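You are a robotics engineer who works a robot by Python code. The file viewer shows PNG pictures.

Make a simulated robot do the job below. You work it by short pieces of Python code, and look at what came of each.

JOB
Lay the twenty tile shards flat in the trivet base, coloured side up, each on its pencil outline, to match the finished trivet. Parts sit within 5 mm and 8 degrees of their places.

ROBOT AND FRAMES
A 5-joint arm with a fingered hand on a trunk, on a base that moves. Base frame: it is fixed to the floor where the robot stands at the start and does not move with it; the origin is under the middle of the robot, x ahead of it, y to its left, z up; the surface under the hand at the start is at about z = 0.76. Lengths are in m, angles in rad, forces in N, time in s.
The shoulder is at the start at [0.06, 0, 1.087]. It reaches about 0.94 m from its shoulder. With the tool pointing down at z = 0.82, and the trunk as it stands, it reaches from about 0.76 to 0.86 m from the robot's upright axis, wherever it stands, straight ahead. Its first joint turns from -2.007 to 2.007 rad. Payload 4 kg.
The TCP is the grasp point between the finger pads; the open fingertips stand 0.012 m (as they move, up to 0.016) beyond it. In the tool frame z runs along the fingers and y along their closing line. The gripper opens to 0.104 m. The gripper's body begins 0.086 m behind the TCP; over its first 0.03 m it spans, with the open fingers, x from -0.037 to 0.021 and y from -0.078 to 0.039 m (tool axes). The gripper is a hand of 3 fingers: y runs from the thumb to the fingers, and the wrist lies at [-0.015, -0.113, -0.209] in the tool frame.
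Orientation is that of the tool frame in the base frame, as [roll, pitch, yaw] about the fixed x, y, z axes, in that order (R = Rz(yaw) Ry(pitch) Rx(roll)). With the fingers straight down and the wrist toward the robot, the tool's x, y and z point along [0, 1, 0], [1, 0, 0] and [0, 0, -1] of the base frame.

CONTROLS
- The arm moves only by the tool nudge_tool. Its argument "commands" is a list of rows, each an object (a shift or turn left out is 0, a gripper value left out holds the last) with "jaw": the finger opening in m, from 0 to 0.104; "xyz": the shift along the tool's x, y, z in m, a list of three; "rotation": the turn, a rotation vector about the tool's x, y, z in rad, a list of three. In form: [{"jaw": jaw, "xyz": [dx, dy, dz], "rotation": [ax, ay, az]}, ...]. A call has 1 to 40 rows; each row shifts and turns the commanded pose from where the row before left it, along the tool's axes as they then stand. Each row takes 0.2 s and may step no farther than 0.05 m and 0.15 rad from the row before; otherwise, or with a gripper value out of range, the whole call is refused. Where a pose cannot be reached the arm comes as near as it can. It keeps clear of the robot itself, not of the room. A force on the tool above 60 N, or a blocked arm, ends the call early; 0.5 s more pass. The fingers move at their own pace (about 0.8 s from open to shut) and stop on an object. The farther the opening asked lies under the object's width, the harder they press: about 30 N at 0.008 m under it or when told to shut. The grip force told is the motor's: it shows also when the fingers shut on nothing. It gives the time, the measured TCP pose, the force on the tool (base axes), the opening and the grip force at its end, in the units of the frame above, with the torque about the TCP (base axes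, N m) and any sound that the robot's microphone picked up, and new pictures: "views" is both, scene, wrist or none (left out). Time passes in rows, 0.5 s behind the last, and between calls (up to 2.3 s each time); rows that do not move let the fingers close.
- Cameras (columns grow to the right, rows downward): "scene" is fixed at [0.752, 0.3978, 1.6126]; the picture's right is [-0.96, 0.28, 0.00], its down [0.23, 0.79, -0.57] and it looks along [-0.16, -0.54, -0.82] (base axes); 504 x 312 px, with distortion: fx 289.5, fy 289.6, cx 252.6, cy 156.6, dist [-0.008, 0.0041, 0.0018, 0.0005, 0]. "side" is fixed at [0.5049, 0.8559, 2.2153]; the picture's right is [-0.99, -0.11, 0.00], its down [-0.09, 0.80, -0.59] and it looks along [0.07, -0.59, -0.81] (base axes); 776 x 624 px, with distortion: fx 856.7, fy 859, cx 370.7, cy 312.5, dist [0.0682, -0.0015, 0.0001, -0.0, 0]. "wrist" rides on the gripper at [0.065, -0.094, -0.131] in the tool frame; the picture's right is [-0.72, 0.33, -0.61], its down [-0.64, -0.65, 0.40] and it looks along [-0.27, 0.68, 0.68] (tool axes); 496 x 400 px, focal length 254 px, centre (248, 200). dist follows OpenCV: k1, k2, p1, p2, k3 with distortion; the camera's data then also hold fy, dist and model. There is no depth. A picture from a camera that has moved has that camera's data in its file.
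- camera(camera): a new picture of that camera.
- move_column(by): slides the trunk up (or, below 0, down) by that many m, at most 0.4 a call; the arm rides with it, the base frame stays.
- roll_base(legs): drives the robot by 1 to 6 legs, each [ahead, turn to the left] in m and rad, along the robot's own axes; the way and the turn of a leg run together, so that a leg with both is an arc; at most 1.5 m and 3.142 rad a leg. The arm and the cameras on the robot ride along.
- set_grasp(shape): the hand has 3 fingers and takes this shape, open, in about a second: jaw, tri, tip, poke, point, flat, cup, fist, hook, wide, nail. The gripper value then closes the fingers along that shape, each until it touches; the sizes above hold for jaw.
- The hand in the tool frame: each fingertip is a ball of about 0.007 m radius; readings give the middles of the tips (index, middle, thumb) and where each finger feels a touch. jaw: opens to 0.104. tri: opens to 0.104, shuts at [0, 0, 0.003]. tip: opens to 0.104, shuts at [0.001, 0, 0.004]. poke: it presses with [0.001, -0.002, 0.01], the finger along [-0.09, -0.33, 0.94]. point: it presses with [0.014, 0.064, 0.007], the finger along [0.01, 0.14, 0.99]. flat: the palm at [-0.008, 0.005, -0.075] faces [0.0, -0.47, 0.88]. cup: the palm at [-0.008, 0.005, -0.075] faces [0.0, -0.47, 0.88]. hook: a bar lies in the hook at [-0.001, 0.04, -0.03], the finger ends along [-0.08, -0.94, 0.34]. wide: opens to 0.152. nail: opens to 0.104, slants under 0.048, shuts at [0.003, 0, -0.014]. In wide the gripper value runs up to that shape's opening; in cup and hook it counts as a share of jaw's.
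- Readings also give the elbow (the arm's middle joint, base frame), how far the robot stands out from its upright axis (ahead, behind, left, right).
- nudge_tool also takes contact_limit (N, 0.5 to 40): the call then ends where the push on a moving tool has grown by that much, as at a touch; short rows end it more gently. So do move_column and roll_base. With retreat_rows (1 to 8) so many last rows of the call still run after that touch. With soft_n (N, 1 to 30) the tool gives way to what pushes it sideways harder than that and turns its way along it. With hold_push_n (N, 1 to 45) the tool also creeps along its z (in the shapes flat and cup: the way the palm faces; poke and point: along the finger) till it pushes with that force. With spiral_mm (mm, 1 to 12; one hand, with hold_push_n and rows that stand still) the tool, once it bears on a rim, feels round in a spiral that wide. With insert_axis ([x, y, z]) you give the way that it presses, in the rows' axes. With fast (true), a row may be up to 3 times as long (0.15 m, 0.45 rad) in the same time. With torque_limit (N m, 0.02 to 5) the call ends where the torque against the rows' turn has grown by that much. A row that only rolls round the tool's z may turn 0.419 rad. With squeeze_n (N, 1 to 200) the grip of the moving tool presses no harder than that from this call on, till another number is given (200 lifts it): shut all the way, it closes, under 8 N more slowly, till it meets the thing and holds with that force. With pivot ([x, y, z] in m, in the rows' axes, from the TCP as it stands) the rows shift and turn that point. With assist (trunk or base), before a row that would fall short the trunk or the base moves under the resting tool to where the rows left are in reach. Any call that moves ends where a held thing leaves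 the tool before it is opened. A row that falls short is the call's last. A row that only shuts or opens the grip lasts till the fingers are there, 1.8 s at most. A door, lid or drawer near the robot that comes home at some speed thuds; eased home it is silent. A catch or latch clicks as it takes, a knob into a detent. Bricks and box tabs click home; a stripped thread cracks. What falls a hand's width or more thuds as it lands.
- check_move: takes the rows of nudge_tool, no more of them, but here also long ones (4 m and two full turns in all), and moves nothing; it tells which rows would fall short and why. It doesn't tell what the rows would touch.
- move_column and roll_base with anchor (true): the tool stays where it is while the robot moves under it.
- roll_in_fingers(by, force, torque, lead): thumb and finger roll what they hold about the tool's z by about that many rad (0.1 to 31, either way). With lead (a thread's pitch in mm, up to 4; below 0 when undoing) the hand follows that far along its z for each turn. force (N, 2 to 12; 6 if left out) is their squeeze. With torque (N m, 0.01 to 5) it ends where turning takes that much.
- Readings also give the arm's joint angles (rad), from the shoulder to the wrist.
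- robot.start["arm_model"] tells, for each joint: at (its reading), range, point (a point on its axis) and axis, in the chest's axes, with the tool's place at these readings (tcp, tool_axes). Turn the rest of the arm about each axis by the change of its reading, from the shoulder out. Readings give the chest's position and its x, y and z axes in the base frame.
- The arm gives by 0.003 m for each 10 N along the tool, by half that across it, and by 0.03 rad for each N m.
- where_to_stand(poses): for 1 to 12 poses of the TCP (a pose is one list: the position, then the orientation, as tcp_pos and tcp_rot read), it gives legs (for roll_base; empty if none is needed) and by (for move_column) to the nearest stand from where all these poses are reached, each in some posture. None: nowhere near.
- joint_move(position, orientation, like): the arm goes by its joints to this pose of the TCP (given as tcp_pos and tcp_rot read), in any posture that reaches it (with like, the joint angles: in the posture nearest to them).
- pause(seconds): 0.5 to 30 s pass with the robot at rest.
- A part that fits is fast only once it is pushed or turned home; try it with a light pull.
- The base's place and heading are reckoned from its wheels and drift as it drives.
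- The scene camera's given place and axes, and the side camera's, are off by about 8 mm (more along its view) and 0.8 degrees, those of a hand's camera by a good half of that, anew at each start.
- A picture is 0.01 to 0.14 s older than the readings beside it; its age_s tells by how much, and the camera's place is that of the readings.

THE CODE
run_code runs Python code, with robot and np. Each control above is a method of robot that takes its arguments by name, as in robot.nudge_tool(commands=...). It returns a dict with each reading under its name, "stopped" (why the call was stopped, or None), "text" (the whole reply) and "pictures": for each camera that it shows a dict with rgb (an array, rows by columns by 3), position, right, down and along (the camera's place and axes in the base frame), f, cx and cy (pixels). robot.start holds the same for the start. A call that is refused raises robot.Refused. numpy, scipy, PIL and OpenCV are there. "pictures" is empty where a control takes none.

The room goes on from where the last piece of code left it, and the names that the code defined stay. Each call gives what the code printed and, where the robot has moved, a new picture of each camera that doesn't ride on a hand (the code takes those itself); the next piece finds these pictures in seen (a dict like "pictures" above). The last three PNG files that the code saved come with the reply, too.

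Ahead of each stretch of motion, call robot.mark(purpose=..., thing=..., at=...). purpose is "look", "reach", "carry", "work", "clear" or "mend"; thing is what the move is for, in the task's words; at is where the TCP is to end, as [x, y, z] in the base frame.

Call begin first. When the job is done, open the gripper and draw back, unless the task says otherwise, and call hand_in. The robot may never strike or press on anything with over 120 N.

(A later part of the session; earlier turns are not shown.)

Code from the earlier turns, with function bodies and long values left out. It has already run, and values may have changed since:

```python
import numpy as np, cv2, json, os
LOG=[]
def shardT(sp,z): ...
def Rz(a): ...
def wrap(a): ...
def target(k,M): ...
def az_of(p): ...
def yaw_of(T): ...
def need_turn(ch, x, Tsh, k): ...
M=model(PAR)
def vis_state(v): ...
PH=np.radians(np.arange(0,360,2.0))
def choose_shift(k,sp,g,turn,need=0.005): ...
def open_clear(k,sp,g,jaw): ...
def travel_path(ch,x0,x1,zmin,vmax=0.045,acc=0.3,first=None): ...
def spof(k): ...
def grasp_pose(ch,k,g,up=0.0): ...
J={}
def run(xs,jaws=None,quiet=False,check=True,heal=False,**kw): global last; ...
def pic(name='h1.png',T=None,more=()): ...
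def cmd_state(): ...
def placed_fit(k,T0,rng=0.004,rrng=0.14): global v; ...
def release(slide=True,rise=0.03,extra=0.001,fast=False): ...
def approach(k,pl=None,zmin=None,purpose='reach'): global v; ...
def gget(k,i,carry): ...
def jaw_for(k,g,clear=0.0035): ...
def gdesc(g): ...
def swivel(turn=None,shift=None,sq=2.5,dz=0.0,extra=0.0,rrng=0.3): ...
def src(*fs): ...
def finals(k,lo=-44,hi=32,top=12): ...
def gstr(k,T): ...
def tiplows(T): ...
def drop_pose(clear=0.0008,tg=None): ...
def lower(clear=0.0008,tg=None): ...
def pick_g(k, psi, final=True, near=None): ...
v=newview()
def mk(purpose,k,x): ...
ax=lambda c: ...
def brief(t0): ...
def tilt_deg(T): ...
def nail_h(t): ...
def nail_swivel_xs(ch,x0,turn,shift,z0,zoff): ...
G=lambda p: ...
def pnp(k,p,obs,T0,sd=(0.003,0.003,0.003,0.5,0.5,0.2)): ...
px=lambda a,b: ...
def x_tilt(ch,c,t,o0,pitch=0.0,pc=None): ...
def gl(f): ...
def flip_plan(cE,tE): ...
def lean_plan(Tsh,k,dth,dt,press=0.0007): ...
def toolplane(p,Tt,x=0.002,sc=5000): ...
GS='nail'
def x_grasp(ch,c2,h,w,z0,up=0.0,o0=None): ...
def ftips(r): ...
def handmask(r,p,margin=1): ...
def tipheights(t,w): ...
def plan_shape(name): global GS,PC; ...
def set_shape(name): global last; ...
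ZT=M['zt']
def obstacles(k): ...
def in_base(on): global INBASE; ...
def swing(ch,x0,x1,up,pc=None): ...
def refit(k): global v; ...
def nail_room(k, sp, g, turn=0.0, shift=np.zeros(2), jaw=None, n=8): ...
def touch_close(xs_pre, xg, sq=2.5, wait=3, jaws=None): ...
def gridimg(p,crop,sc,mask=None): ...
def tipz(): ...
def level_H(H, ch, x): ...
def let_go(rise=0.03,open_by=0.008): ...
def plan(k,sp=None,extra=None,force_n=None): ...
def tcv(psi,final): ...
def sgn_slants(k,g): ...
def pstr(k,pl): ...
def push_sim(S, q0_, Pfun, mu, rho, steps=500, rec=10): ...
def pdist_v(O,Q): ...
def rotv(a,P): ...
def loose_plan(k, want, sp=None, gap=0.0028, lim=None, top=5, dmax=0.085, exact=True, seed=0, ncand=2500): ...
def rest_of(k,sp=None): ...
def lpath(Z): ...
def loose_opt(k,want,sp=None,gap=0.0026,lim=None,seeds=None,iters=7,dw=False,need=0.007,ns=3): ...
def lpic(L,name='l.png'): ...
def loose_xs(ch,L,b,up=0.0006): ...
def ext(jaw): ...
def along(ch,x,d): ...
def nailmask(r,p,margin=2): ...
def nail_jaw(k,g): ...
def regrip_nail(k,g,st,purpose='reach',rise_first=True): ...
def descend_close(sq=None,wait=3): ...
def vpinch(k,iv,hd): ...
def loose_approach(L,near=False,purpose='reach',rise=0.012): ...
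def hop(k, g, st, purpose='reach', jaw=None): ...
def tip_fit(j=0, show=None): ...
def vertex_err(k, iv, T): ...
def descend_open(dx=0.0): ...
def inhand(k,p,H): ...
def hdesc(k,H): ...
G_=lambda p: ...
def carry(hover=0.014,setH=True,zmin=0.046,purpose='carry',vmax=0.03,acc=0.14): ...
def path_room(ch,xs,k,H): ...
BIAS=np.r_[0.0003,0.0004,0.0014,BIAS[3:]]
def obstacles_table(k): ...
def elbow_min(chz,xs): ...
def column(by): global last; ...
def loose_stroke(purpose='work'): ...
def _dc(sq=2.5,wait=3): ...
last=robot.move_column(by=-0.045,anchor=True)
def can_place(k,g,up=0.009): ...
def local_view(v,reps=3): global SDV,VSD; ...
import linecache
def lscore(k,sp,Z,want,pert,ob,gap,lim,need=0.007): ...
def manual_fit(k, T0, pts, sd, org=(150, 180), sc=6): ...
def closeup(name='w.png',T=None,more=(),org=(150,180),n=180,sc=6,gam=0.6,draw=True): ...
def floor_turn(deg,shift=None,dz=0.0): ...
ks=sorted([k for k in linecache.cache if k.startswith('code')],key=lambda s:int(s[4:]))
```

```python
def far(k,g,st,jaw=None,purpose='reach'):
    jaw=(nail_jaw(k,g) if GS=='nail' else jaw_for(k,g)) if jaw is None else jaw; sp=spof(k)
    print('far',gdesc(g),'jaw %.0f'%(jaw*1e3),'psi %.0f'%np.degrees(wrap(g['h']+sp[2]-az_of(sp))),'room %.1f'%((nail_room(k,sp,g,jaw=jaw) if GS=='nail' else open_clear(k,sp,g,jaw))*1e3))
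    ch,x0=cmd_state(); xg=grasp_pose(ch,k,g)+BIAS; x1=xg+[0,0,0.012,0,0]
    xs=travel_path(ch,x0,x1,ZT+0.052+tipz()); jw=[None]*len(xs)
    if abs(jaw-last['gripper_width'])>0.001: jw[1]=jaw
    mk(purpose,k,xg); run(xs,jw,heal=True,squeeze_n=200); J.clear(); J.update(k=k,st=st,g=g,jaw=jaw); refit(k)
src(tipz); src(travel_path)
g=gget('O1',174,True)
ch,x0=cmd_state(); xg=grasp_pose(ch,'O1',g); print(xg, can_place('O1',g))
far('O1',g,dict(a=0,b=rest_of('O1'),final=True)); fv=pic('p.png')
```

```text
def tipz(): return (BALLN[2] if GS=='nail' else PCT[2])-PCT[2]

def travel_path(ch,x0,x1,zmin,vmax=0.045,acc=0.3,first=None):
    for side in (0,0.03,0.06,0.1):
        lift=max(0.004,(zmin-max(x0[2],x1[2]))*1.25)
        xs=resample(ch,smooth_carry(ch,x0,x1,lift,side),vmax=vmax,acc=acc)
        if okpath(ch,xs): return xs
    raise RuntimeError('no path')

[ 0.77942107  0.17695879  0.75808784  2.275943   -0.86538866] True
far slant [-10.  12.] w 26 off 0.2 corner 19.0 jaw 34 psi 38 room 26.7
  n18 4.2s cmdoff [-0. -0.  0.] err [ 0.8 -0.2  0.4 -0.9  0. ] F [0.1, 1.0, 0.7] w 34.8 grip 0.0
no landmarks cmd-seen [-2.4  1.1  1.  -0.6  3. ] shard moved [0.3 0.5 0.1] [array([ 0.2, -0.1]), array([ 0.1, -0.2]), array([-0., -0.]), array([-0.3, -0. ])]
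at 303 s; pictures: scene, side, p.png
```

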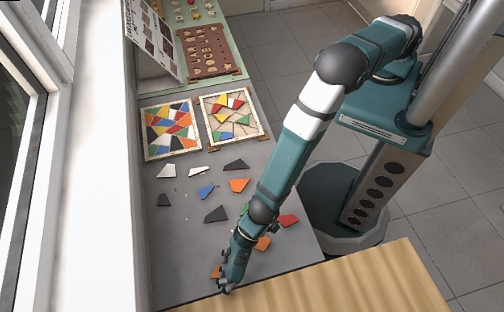

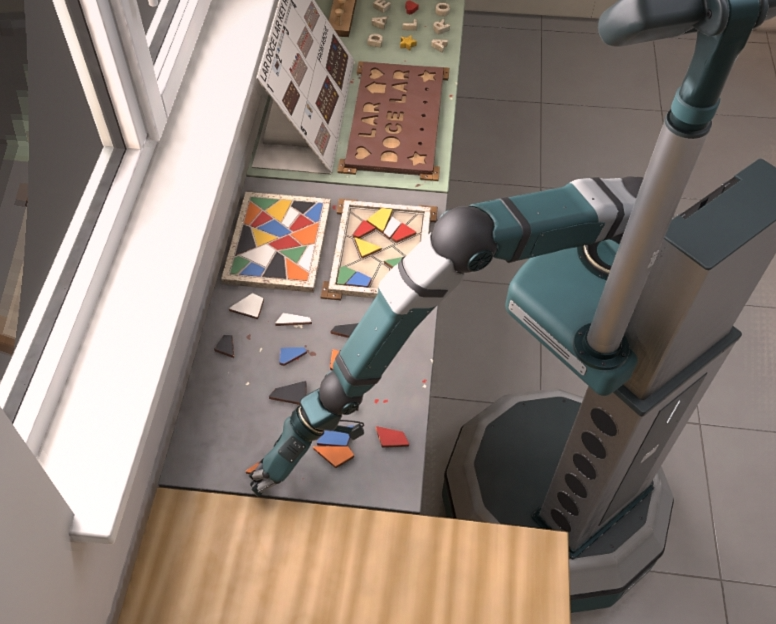

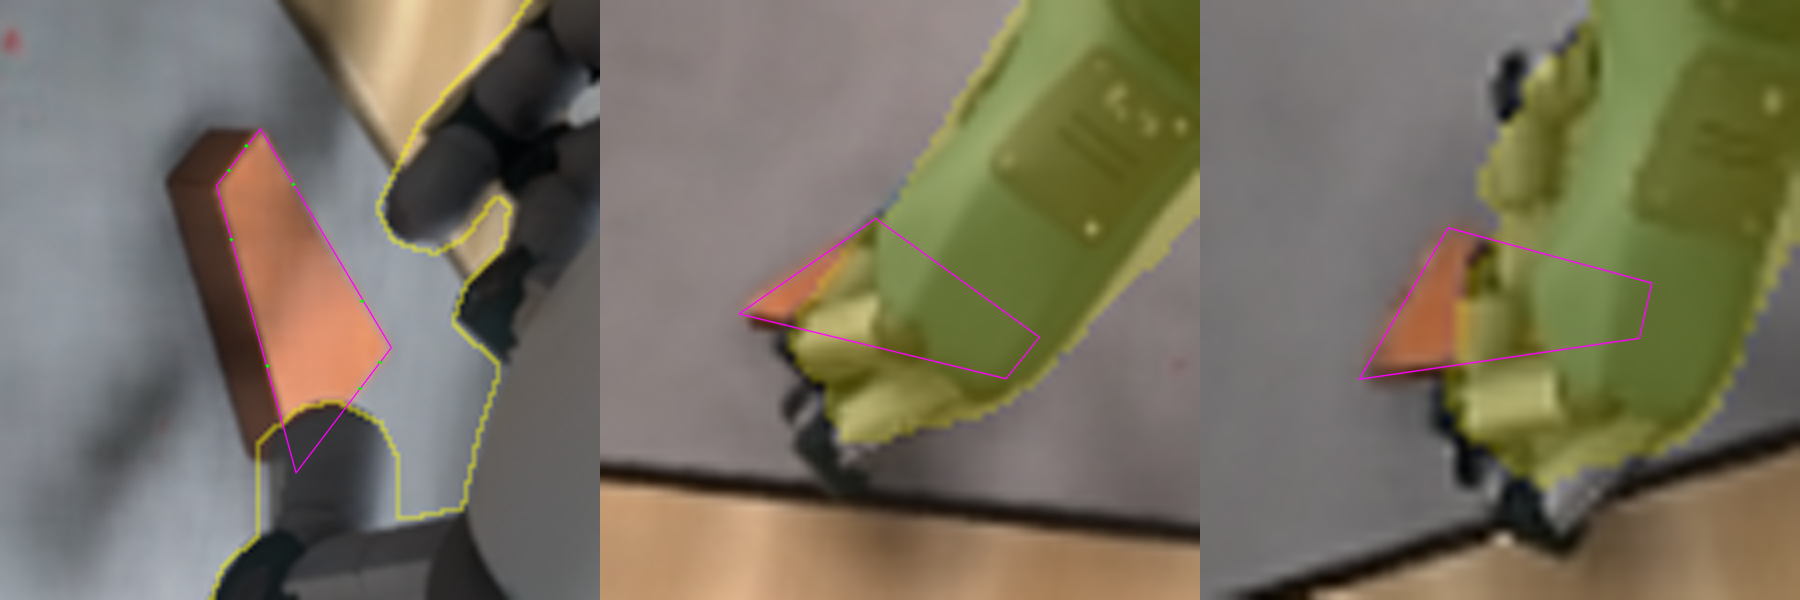

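```python
descend_close(); fv=pic('p.png'); print('need',np.degrees(need_turn(cmd_state()[0],vis_state(v)[1],J['T'],'O1')))
```

```text
n10 3.5s cmdoff [-0.  0. -0.] err [-0.6 -0.2  2.3  2.6  4.7] F [-1.7, -1.0, 3.0] w 21.4 grip 3.7
   >> mean force: [-1.06, 0.4, 2.88]
   >> touch: [[0.0001, 0.012, -0.0072], -, [0.0012, -0.0145, -0.0076]]
   >> a touch in row 6; it went on from row 7
no landmarks cmd-plan [-0.   0.3 -1.9  0.4  0.1] cmd-seen [-0.1  1.1 -0.1 -2.8 -2.4] balls [7.  7.3]
was xy [772.1 180.8] top 8.0 yaw 81.8 tilt(0.0,0.0)
now xy [771.8 180.2] top 8.0 yaw 82.0 tilt(-0.0,0.0) [array([ 0.3, -0.2]), array([ 0.3, -0.2]), array([0.1, 0. ]), array([-0.1,  0.4])] slant [ 13. -10.] off 0.4 w 25.4
need -24.52543642252297
at 307 s; pictures: scene, side, p.png
```

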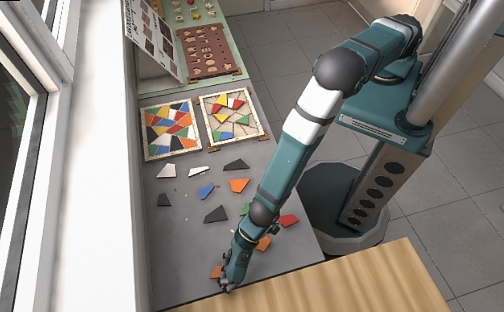

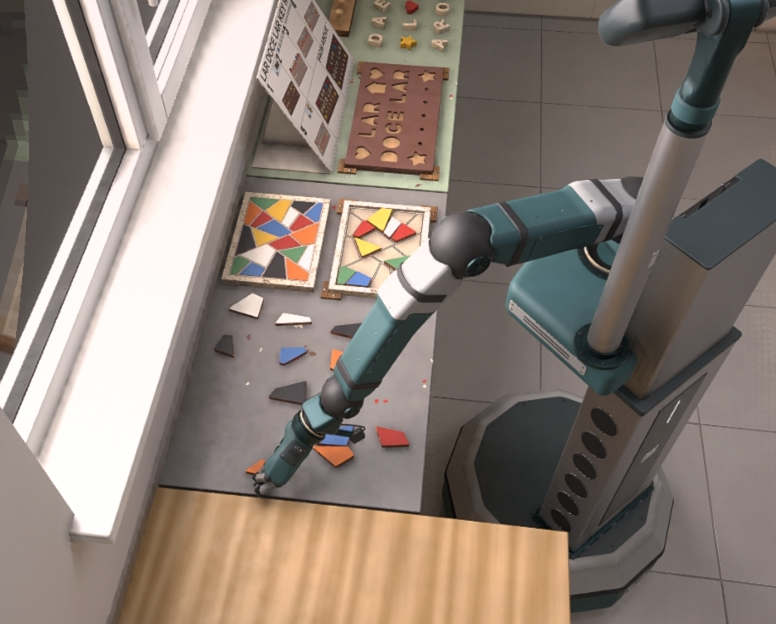

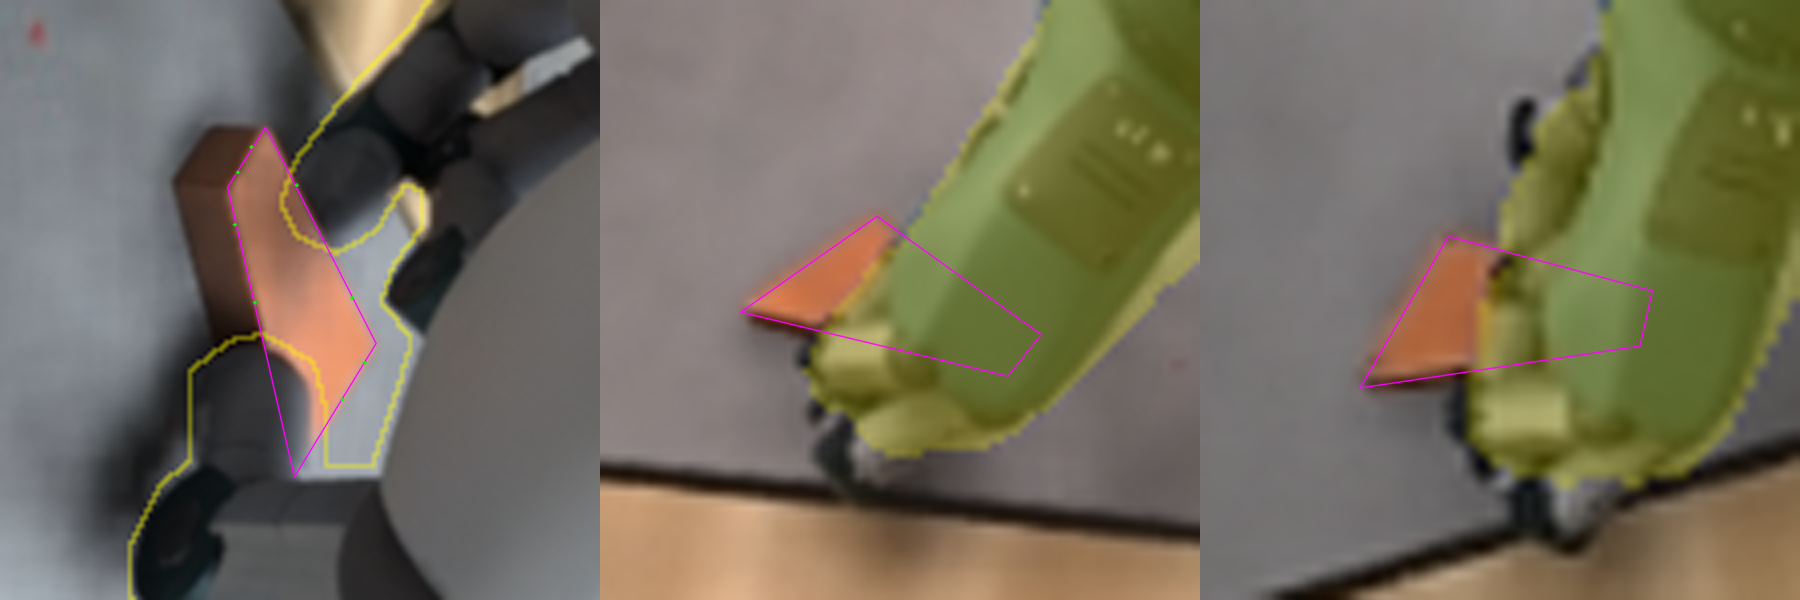

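```python
J['st']=dict(a=0,b=-24.5,final=True)
swivel(sq=4,shift=np.array([0.0,-0.004])); fv=pic('p.png'); closeup()
```

```text
turn -24.6 shift [ 0.    -0.004] psi end 14
  n7 1.8s cmdoff [ 0. -0.  0.] err [ 0.5 -0.3  0.7  1.1 -0.5] F [0.0, 0.4, 1.2] w 20.8 grip 3.1
   >> touch: [[-0.0004, 0.0128, -0.0088], -, [0.0001, -0.0136, -0.0107]]
no landmarks balls [6.7 7.3] cmd-seen [ 0.8  0.3  0.9 -2.7  3.6]
expect xy [771.9 175.3] top 8.0 yaw 57.4 tilt(-0.0,0.0)
free   xy [770.5 175.3] top 9.5 yaw 60.5 tilt(1.6,1.5) [array([-0., -0.]), array([ 0.1, -0.1]), array([-0.3,  0.4])]
flat   xy [771.9 175.5] top 8.0 yaw 59.8 tilt(0.0,0.0) [array([ 0.2, -0.1]), array([ 0.1, -0.2]), array([-0.4,  0.1])] slant [16. -6.] off 1.3 w 25.0
still needs -2.3
at 308 s; pictures: scene, side, p.png, w.png
```

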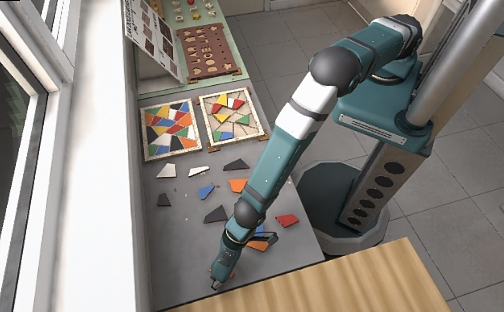

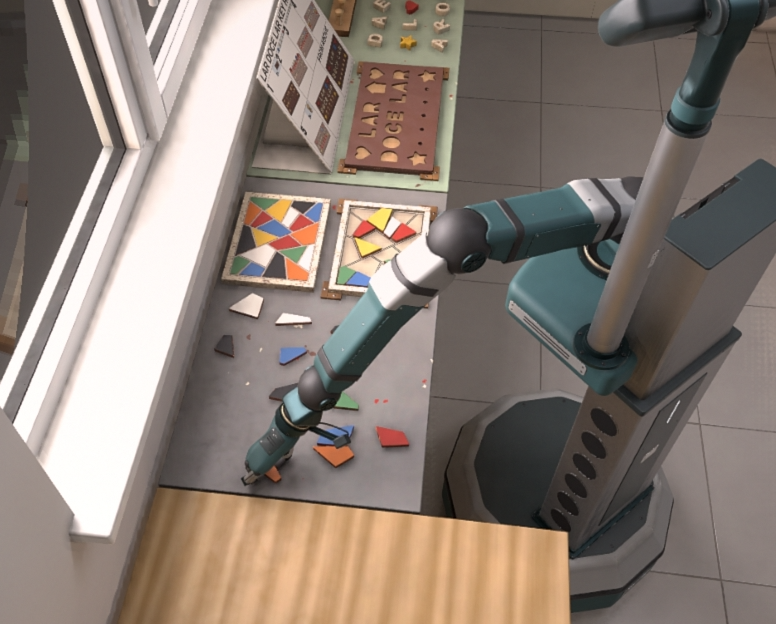

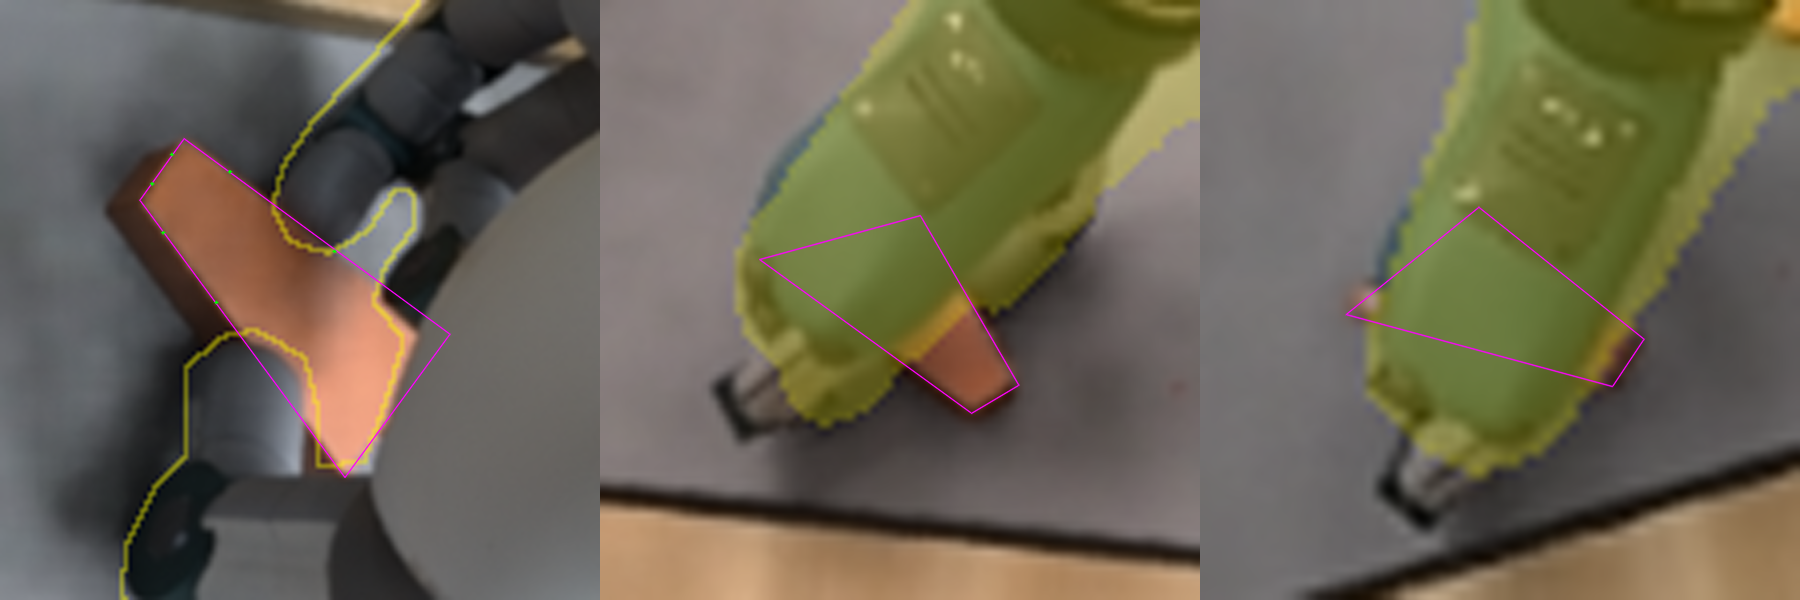

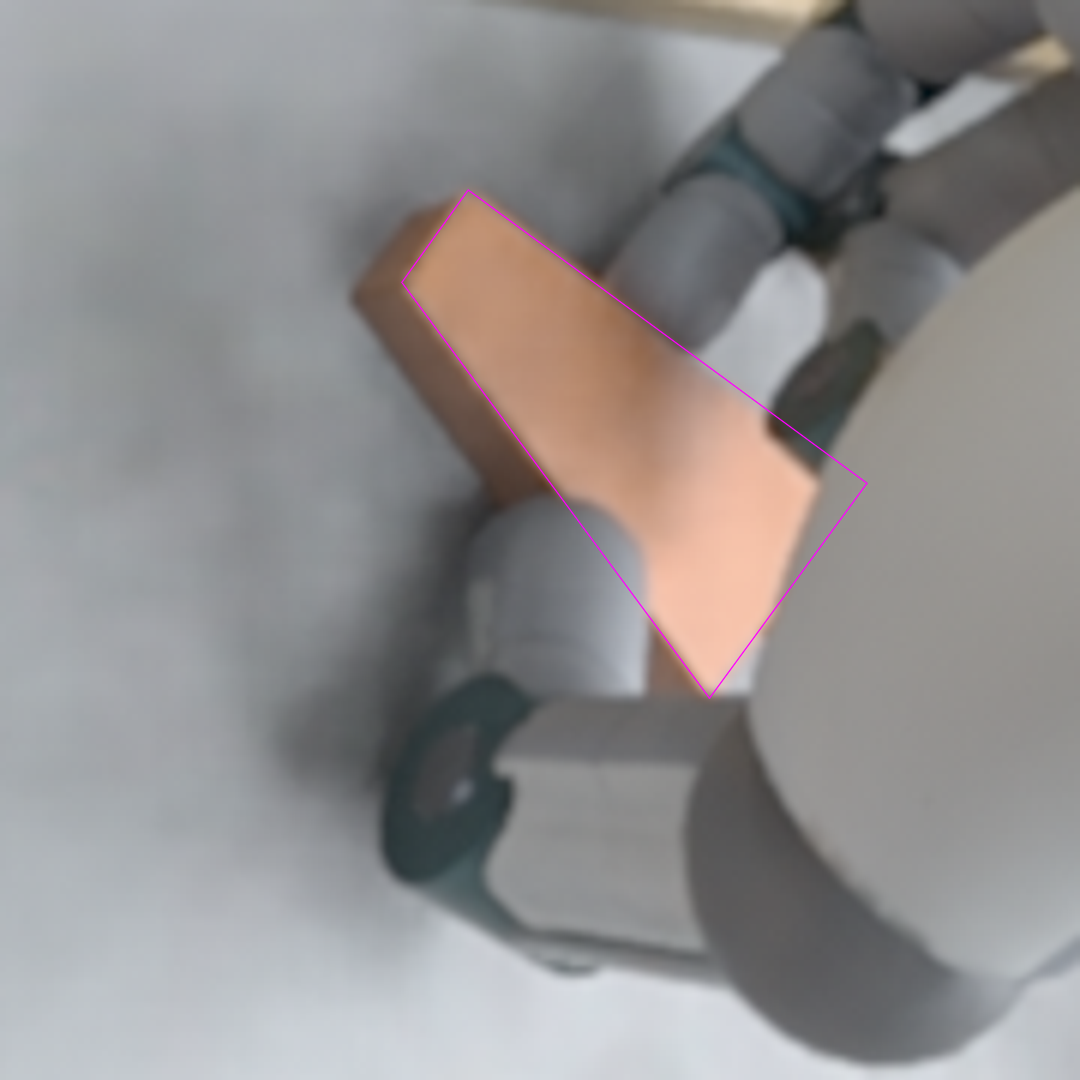

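```python
T=J['T'].copy(); T[:3,:3]=Rz(np.radians(-1.0))@T[:3,:3]; J['T']=T
carry(hover=0.016); fv=pic('p.png',more=[('O1',shardT(target('O1',M),M['zf']+M['th']+0.016))]); closeup(); xp=drop_pose()
```

```text
plan xy [ 691.2 -432.1] top 24.0 yaw 0.1 tilt(0.0,0.0)
least room under the shard on the way 9.0
  n29 6.3s cmdoff [-0.  0. -0.] err [ 0.8 -0.5 -0.2 -0.4  3.3] F [0.1, 0.3, -0.5] w 20.2 grip 2.9
   >> touch: [[-0.0008, 0.0117, -0.0086], -, [0.0003, -0.0145, -0.0101]]
n43 mad 0.34 corr [ 0.5  0.5  0.5  3.3 -1.7  2.9] sd 0.09 cmd-seen [0.6 0.5 1.5 1.1 0.7]
rigid xy [ 690.9 -432.5] top 23.7 yaw 0.3 tilt(-0.1,-0.2)
fit   xy [ 691.  -433.1] top 23.6 yaw -0.5 tilt(1.7,0.9) [array([-0. ,  0.1]), array([-0. , -0.2]), array([-1.2,  0.1])] low 14.8
off target [-0.4 -1.1 -0.5]
gaps {'R1': np.float64(4.1), 'rimx': np.float64(3.1)}
aim [-0.1 -0.1 -0. ] plan xy [ 691.2 -432.1] top 17.4 yaw 0.1 tilt(0.2,0.7) under tips [['rim'], ['R1']] tip lows [9.5 8.8]
at 315 s; pictures: scene, side, p.png, w.png
```

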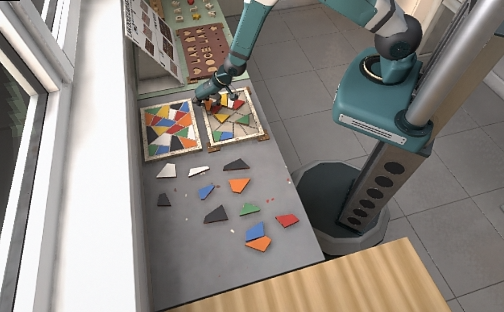

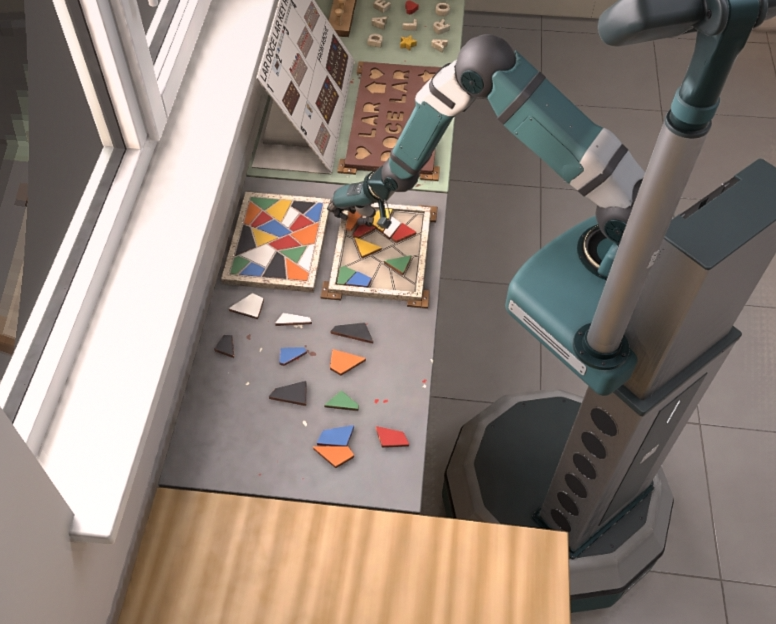

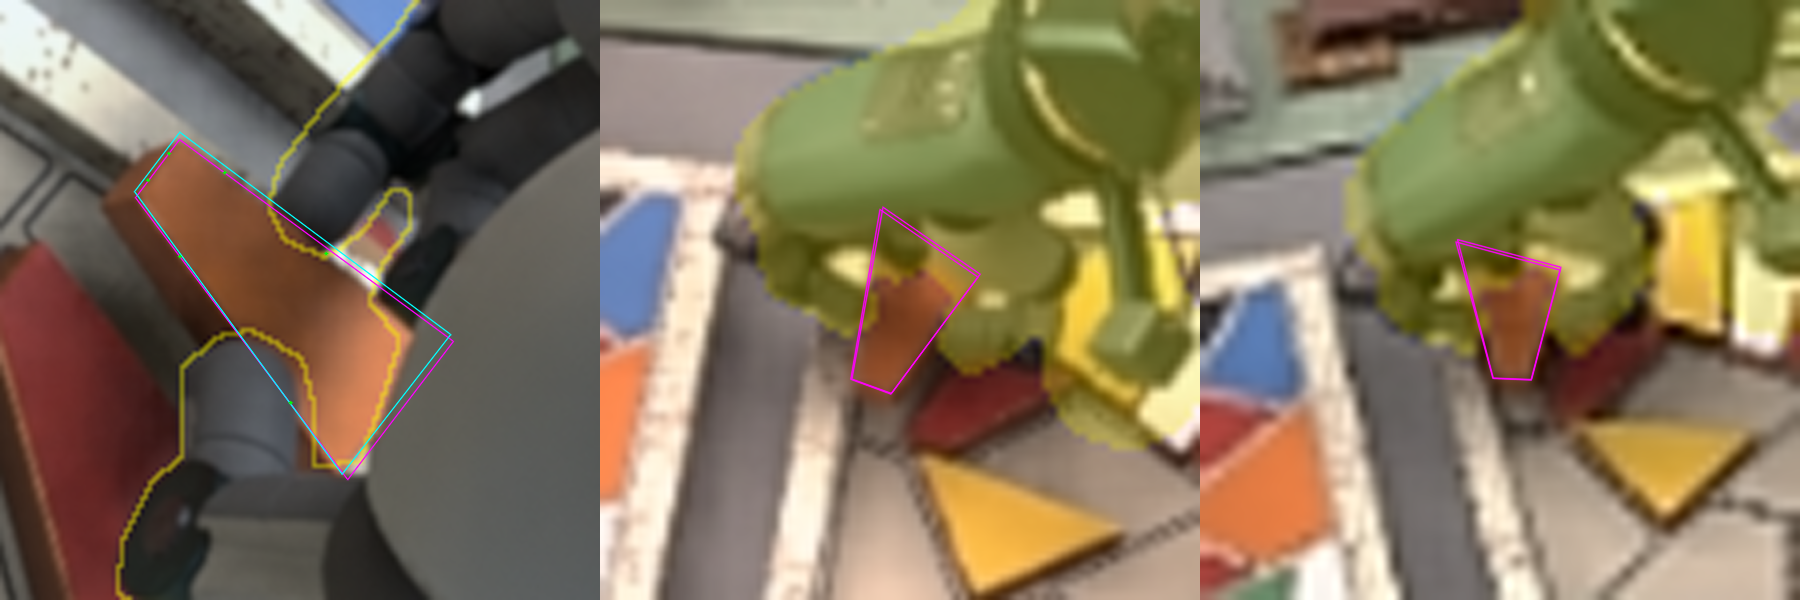

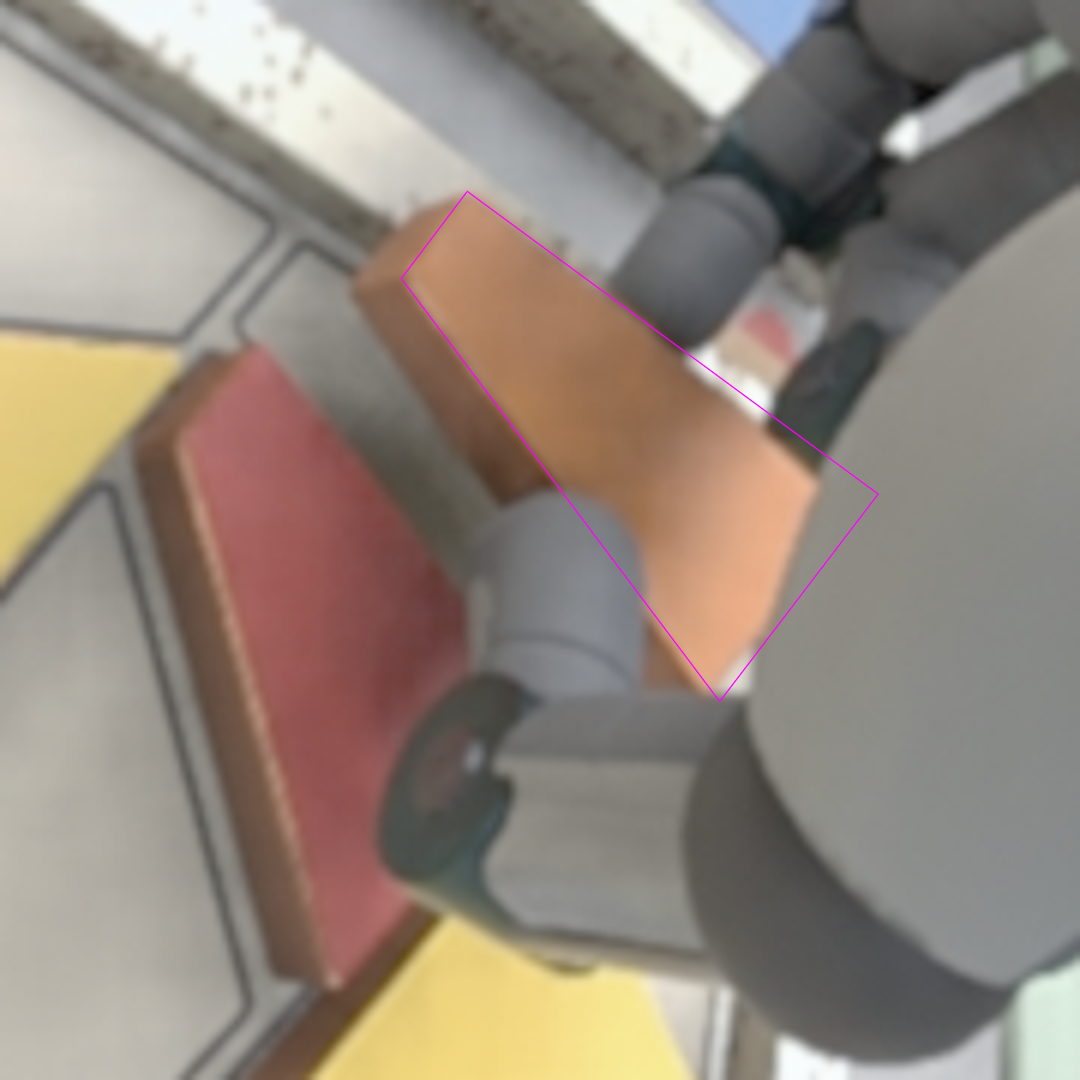

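```python
lower(clear=0.0008); fv=pic('p.png',more=[('O1',shardT(target('O1',M),J['T'][2,3]))]); closeup()
```

```text
aim [-0.1 -0.1 -0. ] plan xy [ 691.2 -432.1] top 17.4 yaw 0.1 tilt(0.2,0.7) under tips [['rim'], ['R1']] tip lows [9.5 8.8]
move [  0.5   0.4  -6.4 -28.9  -8.8]
  n2 0.7s cmdoff [-0.  0. -0.] err [ 0.6 -0.1 -0.4  1.2 -0.5] F [-0.6, 0.1, -0.5] w 20.2 grip 3.4
   >> touch: [[-0.0017, 0.0119, -0.009], -, [0.0002, -0.0149, -0.0105]]
n39 mad 0.29 corr [ 0.   1.2  0.   2.1 -2.4  2.1] sd 0.08 cmd-seen [ 0.1  0.2  2.1 -3.9  2.2]
rigid xy [ 691.5 -432.2] top 16.7 yaw 0.1 tilt(0.6,1.9)
fit   xy [ 691.4 -432.4] top 16.4 yaw -0.5 tilt(1.5,1.8) [array([-0. ,  0.1]), array([ 0. , -0.1]), array([-0.6,  0.2])] low 7.1
off target [ 0.  -0.3 -0.6]
tip lows [8.7 8.1] gaps {'R1': np.float64(4.1), 'rimx': np.float64(2.7)}
at 315 s; pictures: scene, side, p.png, w.png
```

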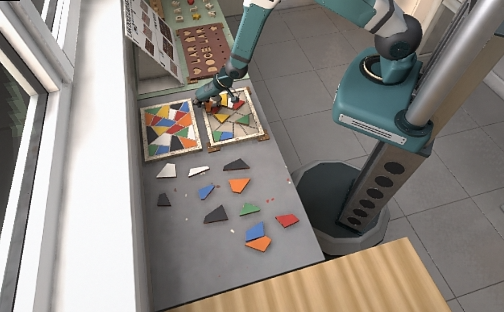

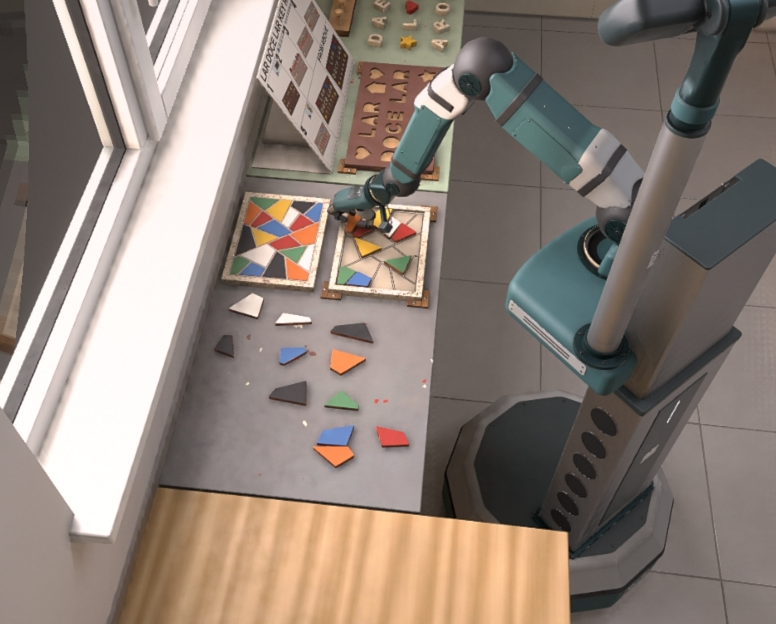

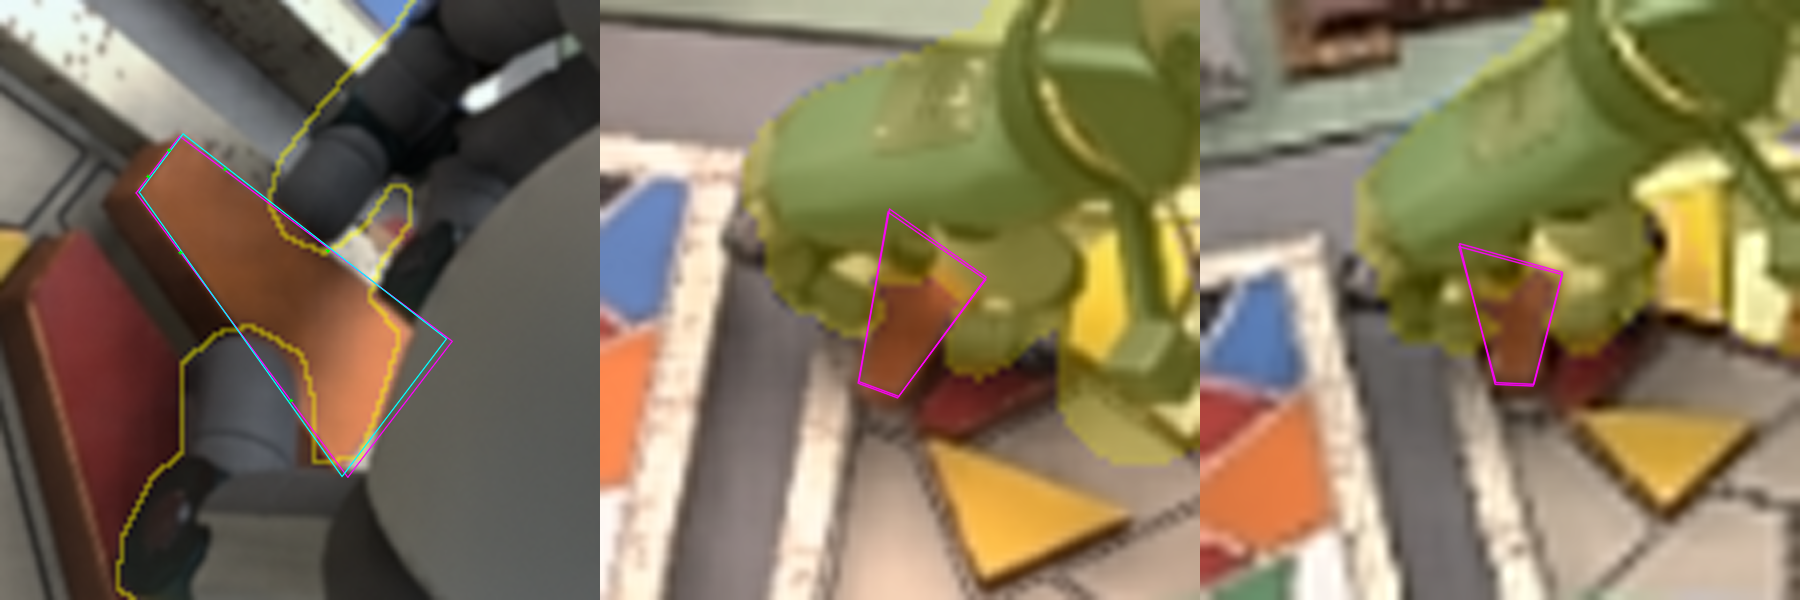

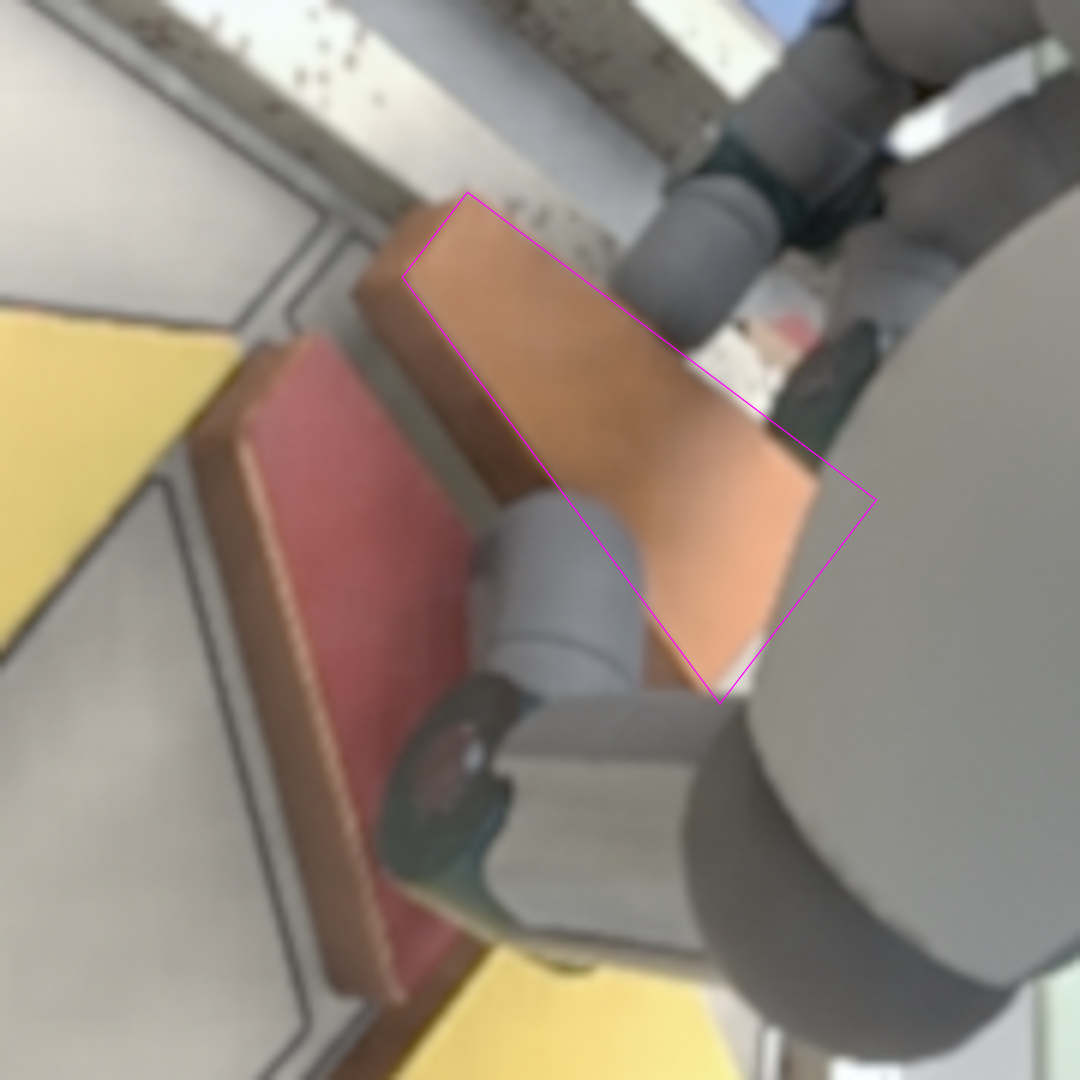

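```python
def let_go(rise=0.032,open_by=0.018,up=0.0,shift=np.zeros(2)):
    k=J['k']; ch,xc=cmd_state(); T=shardT(np.r_[J['T'][:2,3]+shift,yaw_of(J['T'])],M['zf']+M['th']); x1=xc+np.r_[shift,up,0,0]; pre=[xc,x1] if np.any(shift) else [xc]
    xs=pre+[x1,x1]+[x1+[0,0,z*rise,0,0] for z in (0.2,0.6,0.92,1.0)]; jw=[None]*len(xs); jw[len(pre)]=last['gripper_width']+open_by
    mk('clear',k,xs[-1]); run(np.array(xs),jw,squeeze_n=200); placed_fit(k,T); print('gaps',gstr(k,J['T']))
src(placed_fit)
let_go(rise=0.03,open_by=0.018,up=0.0004); closeup()
```

```text
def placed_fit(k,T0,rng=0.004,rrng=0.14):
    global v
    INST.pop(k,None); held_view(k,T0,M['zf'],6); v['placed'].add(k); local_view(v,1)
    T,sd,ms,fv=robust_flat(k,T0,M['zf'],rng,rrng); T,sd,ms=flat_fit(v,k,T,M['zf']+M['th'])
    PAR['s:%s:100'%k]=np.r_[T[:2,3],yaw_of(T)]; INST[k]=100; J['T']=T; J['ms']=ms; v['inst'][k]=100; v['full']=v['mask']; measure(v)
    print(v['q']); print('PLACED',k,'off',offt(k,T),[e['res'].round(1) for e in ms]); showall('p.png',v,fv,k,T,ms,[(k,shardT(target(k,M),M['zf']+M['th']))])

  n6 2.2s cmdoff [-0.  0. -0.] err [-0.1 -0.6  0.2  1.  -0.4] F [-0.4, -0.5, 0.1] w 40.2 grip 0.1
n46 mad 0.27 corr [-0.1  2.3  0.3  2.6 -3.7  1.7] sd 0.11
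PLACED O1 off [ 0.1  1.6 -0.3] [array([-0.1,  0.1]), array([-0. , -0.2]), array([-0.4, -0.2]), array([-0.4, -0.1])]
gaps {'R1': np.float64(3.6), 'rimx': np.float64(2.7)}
at 318 s; pictures: scene, side, p.png, w.png
```

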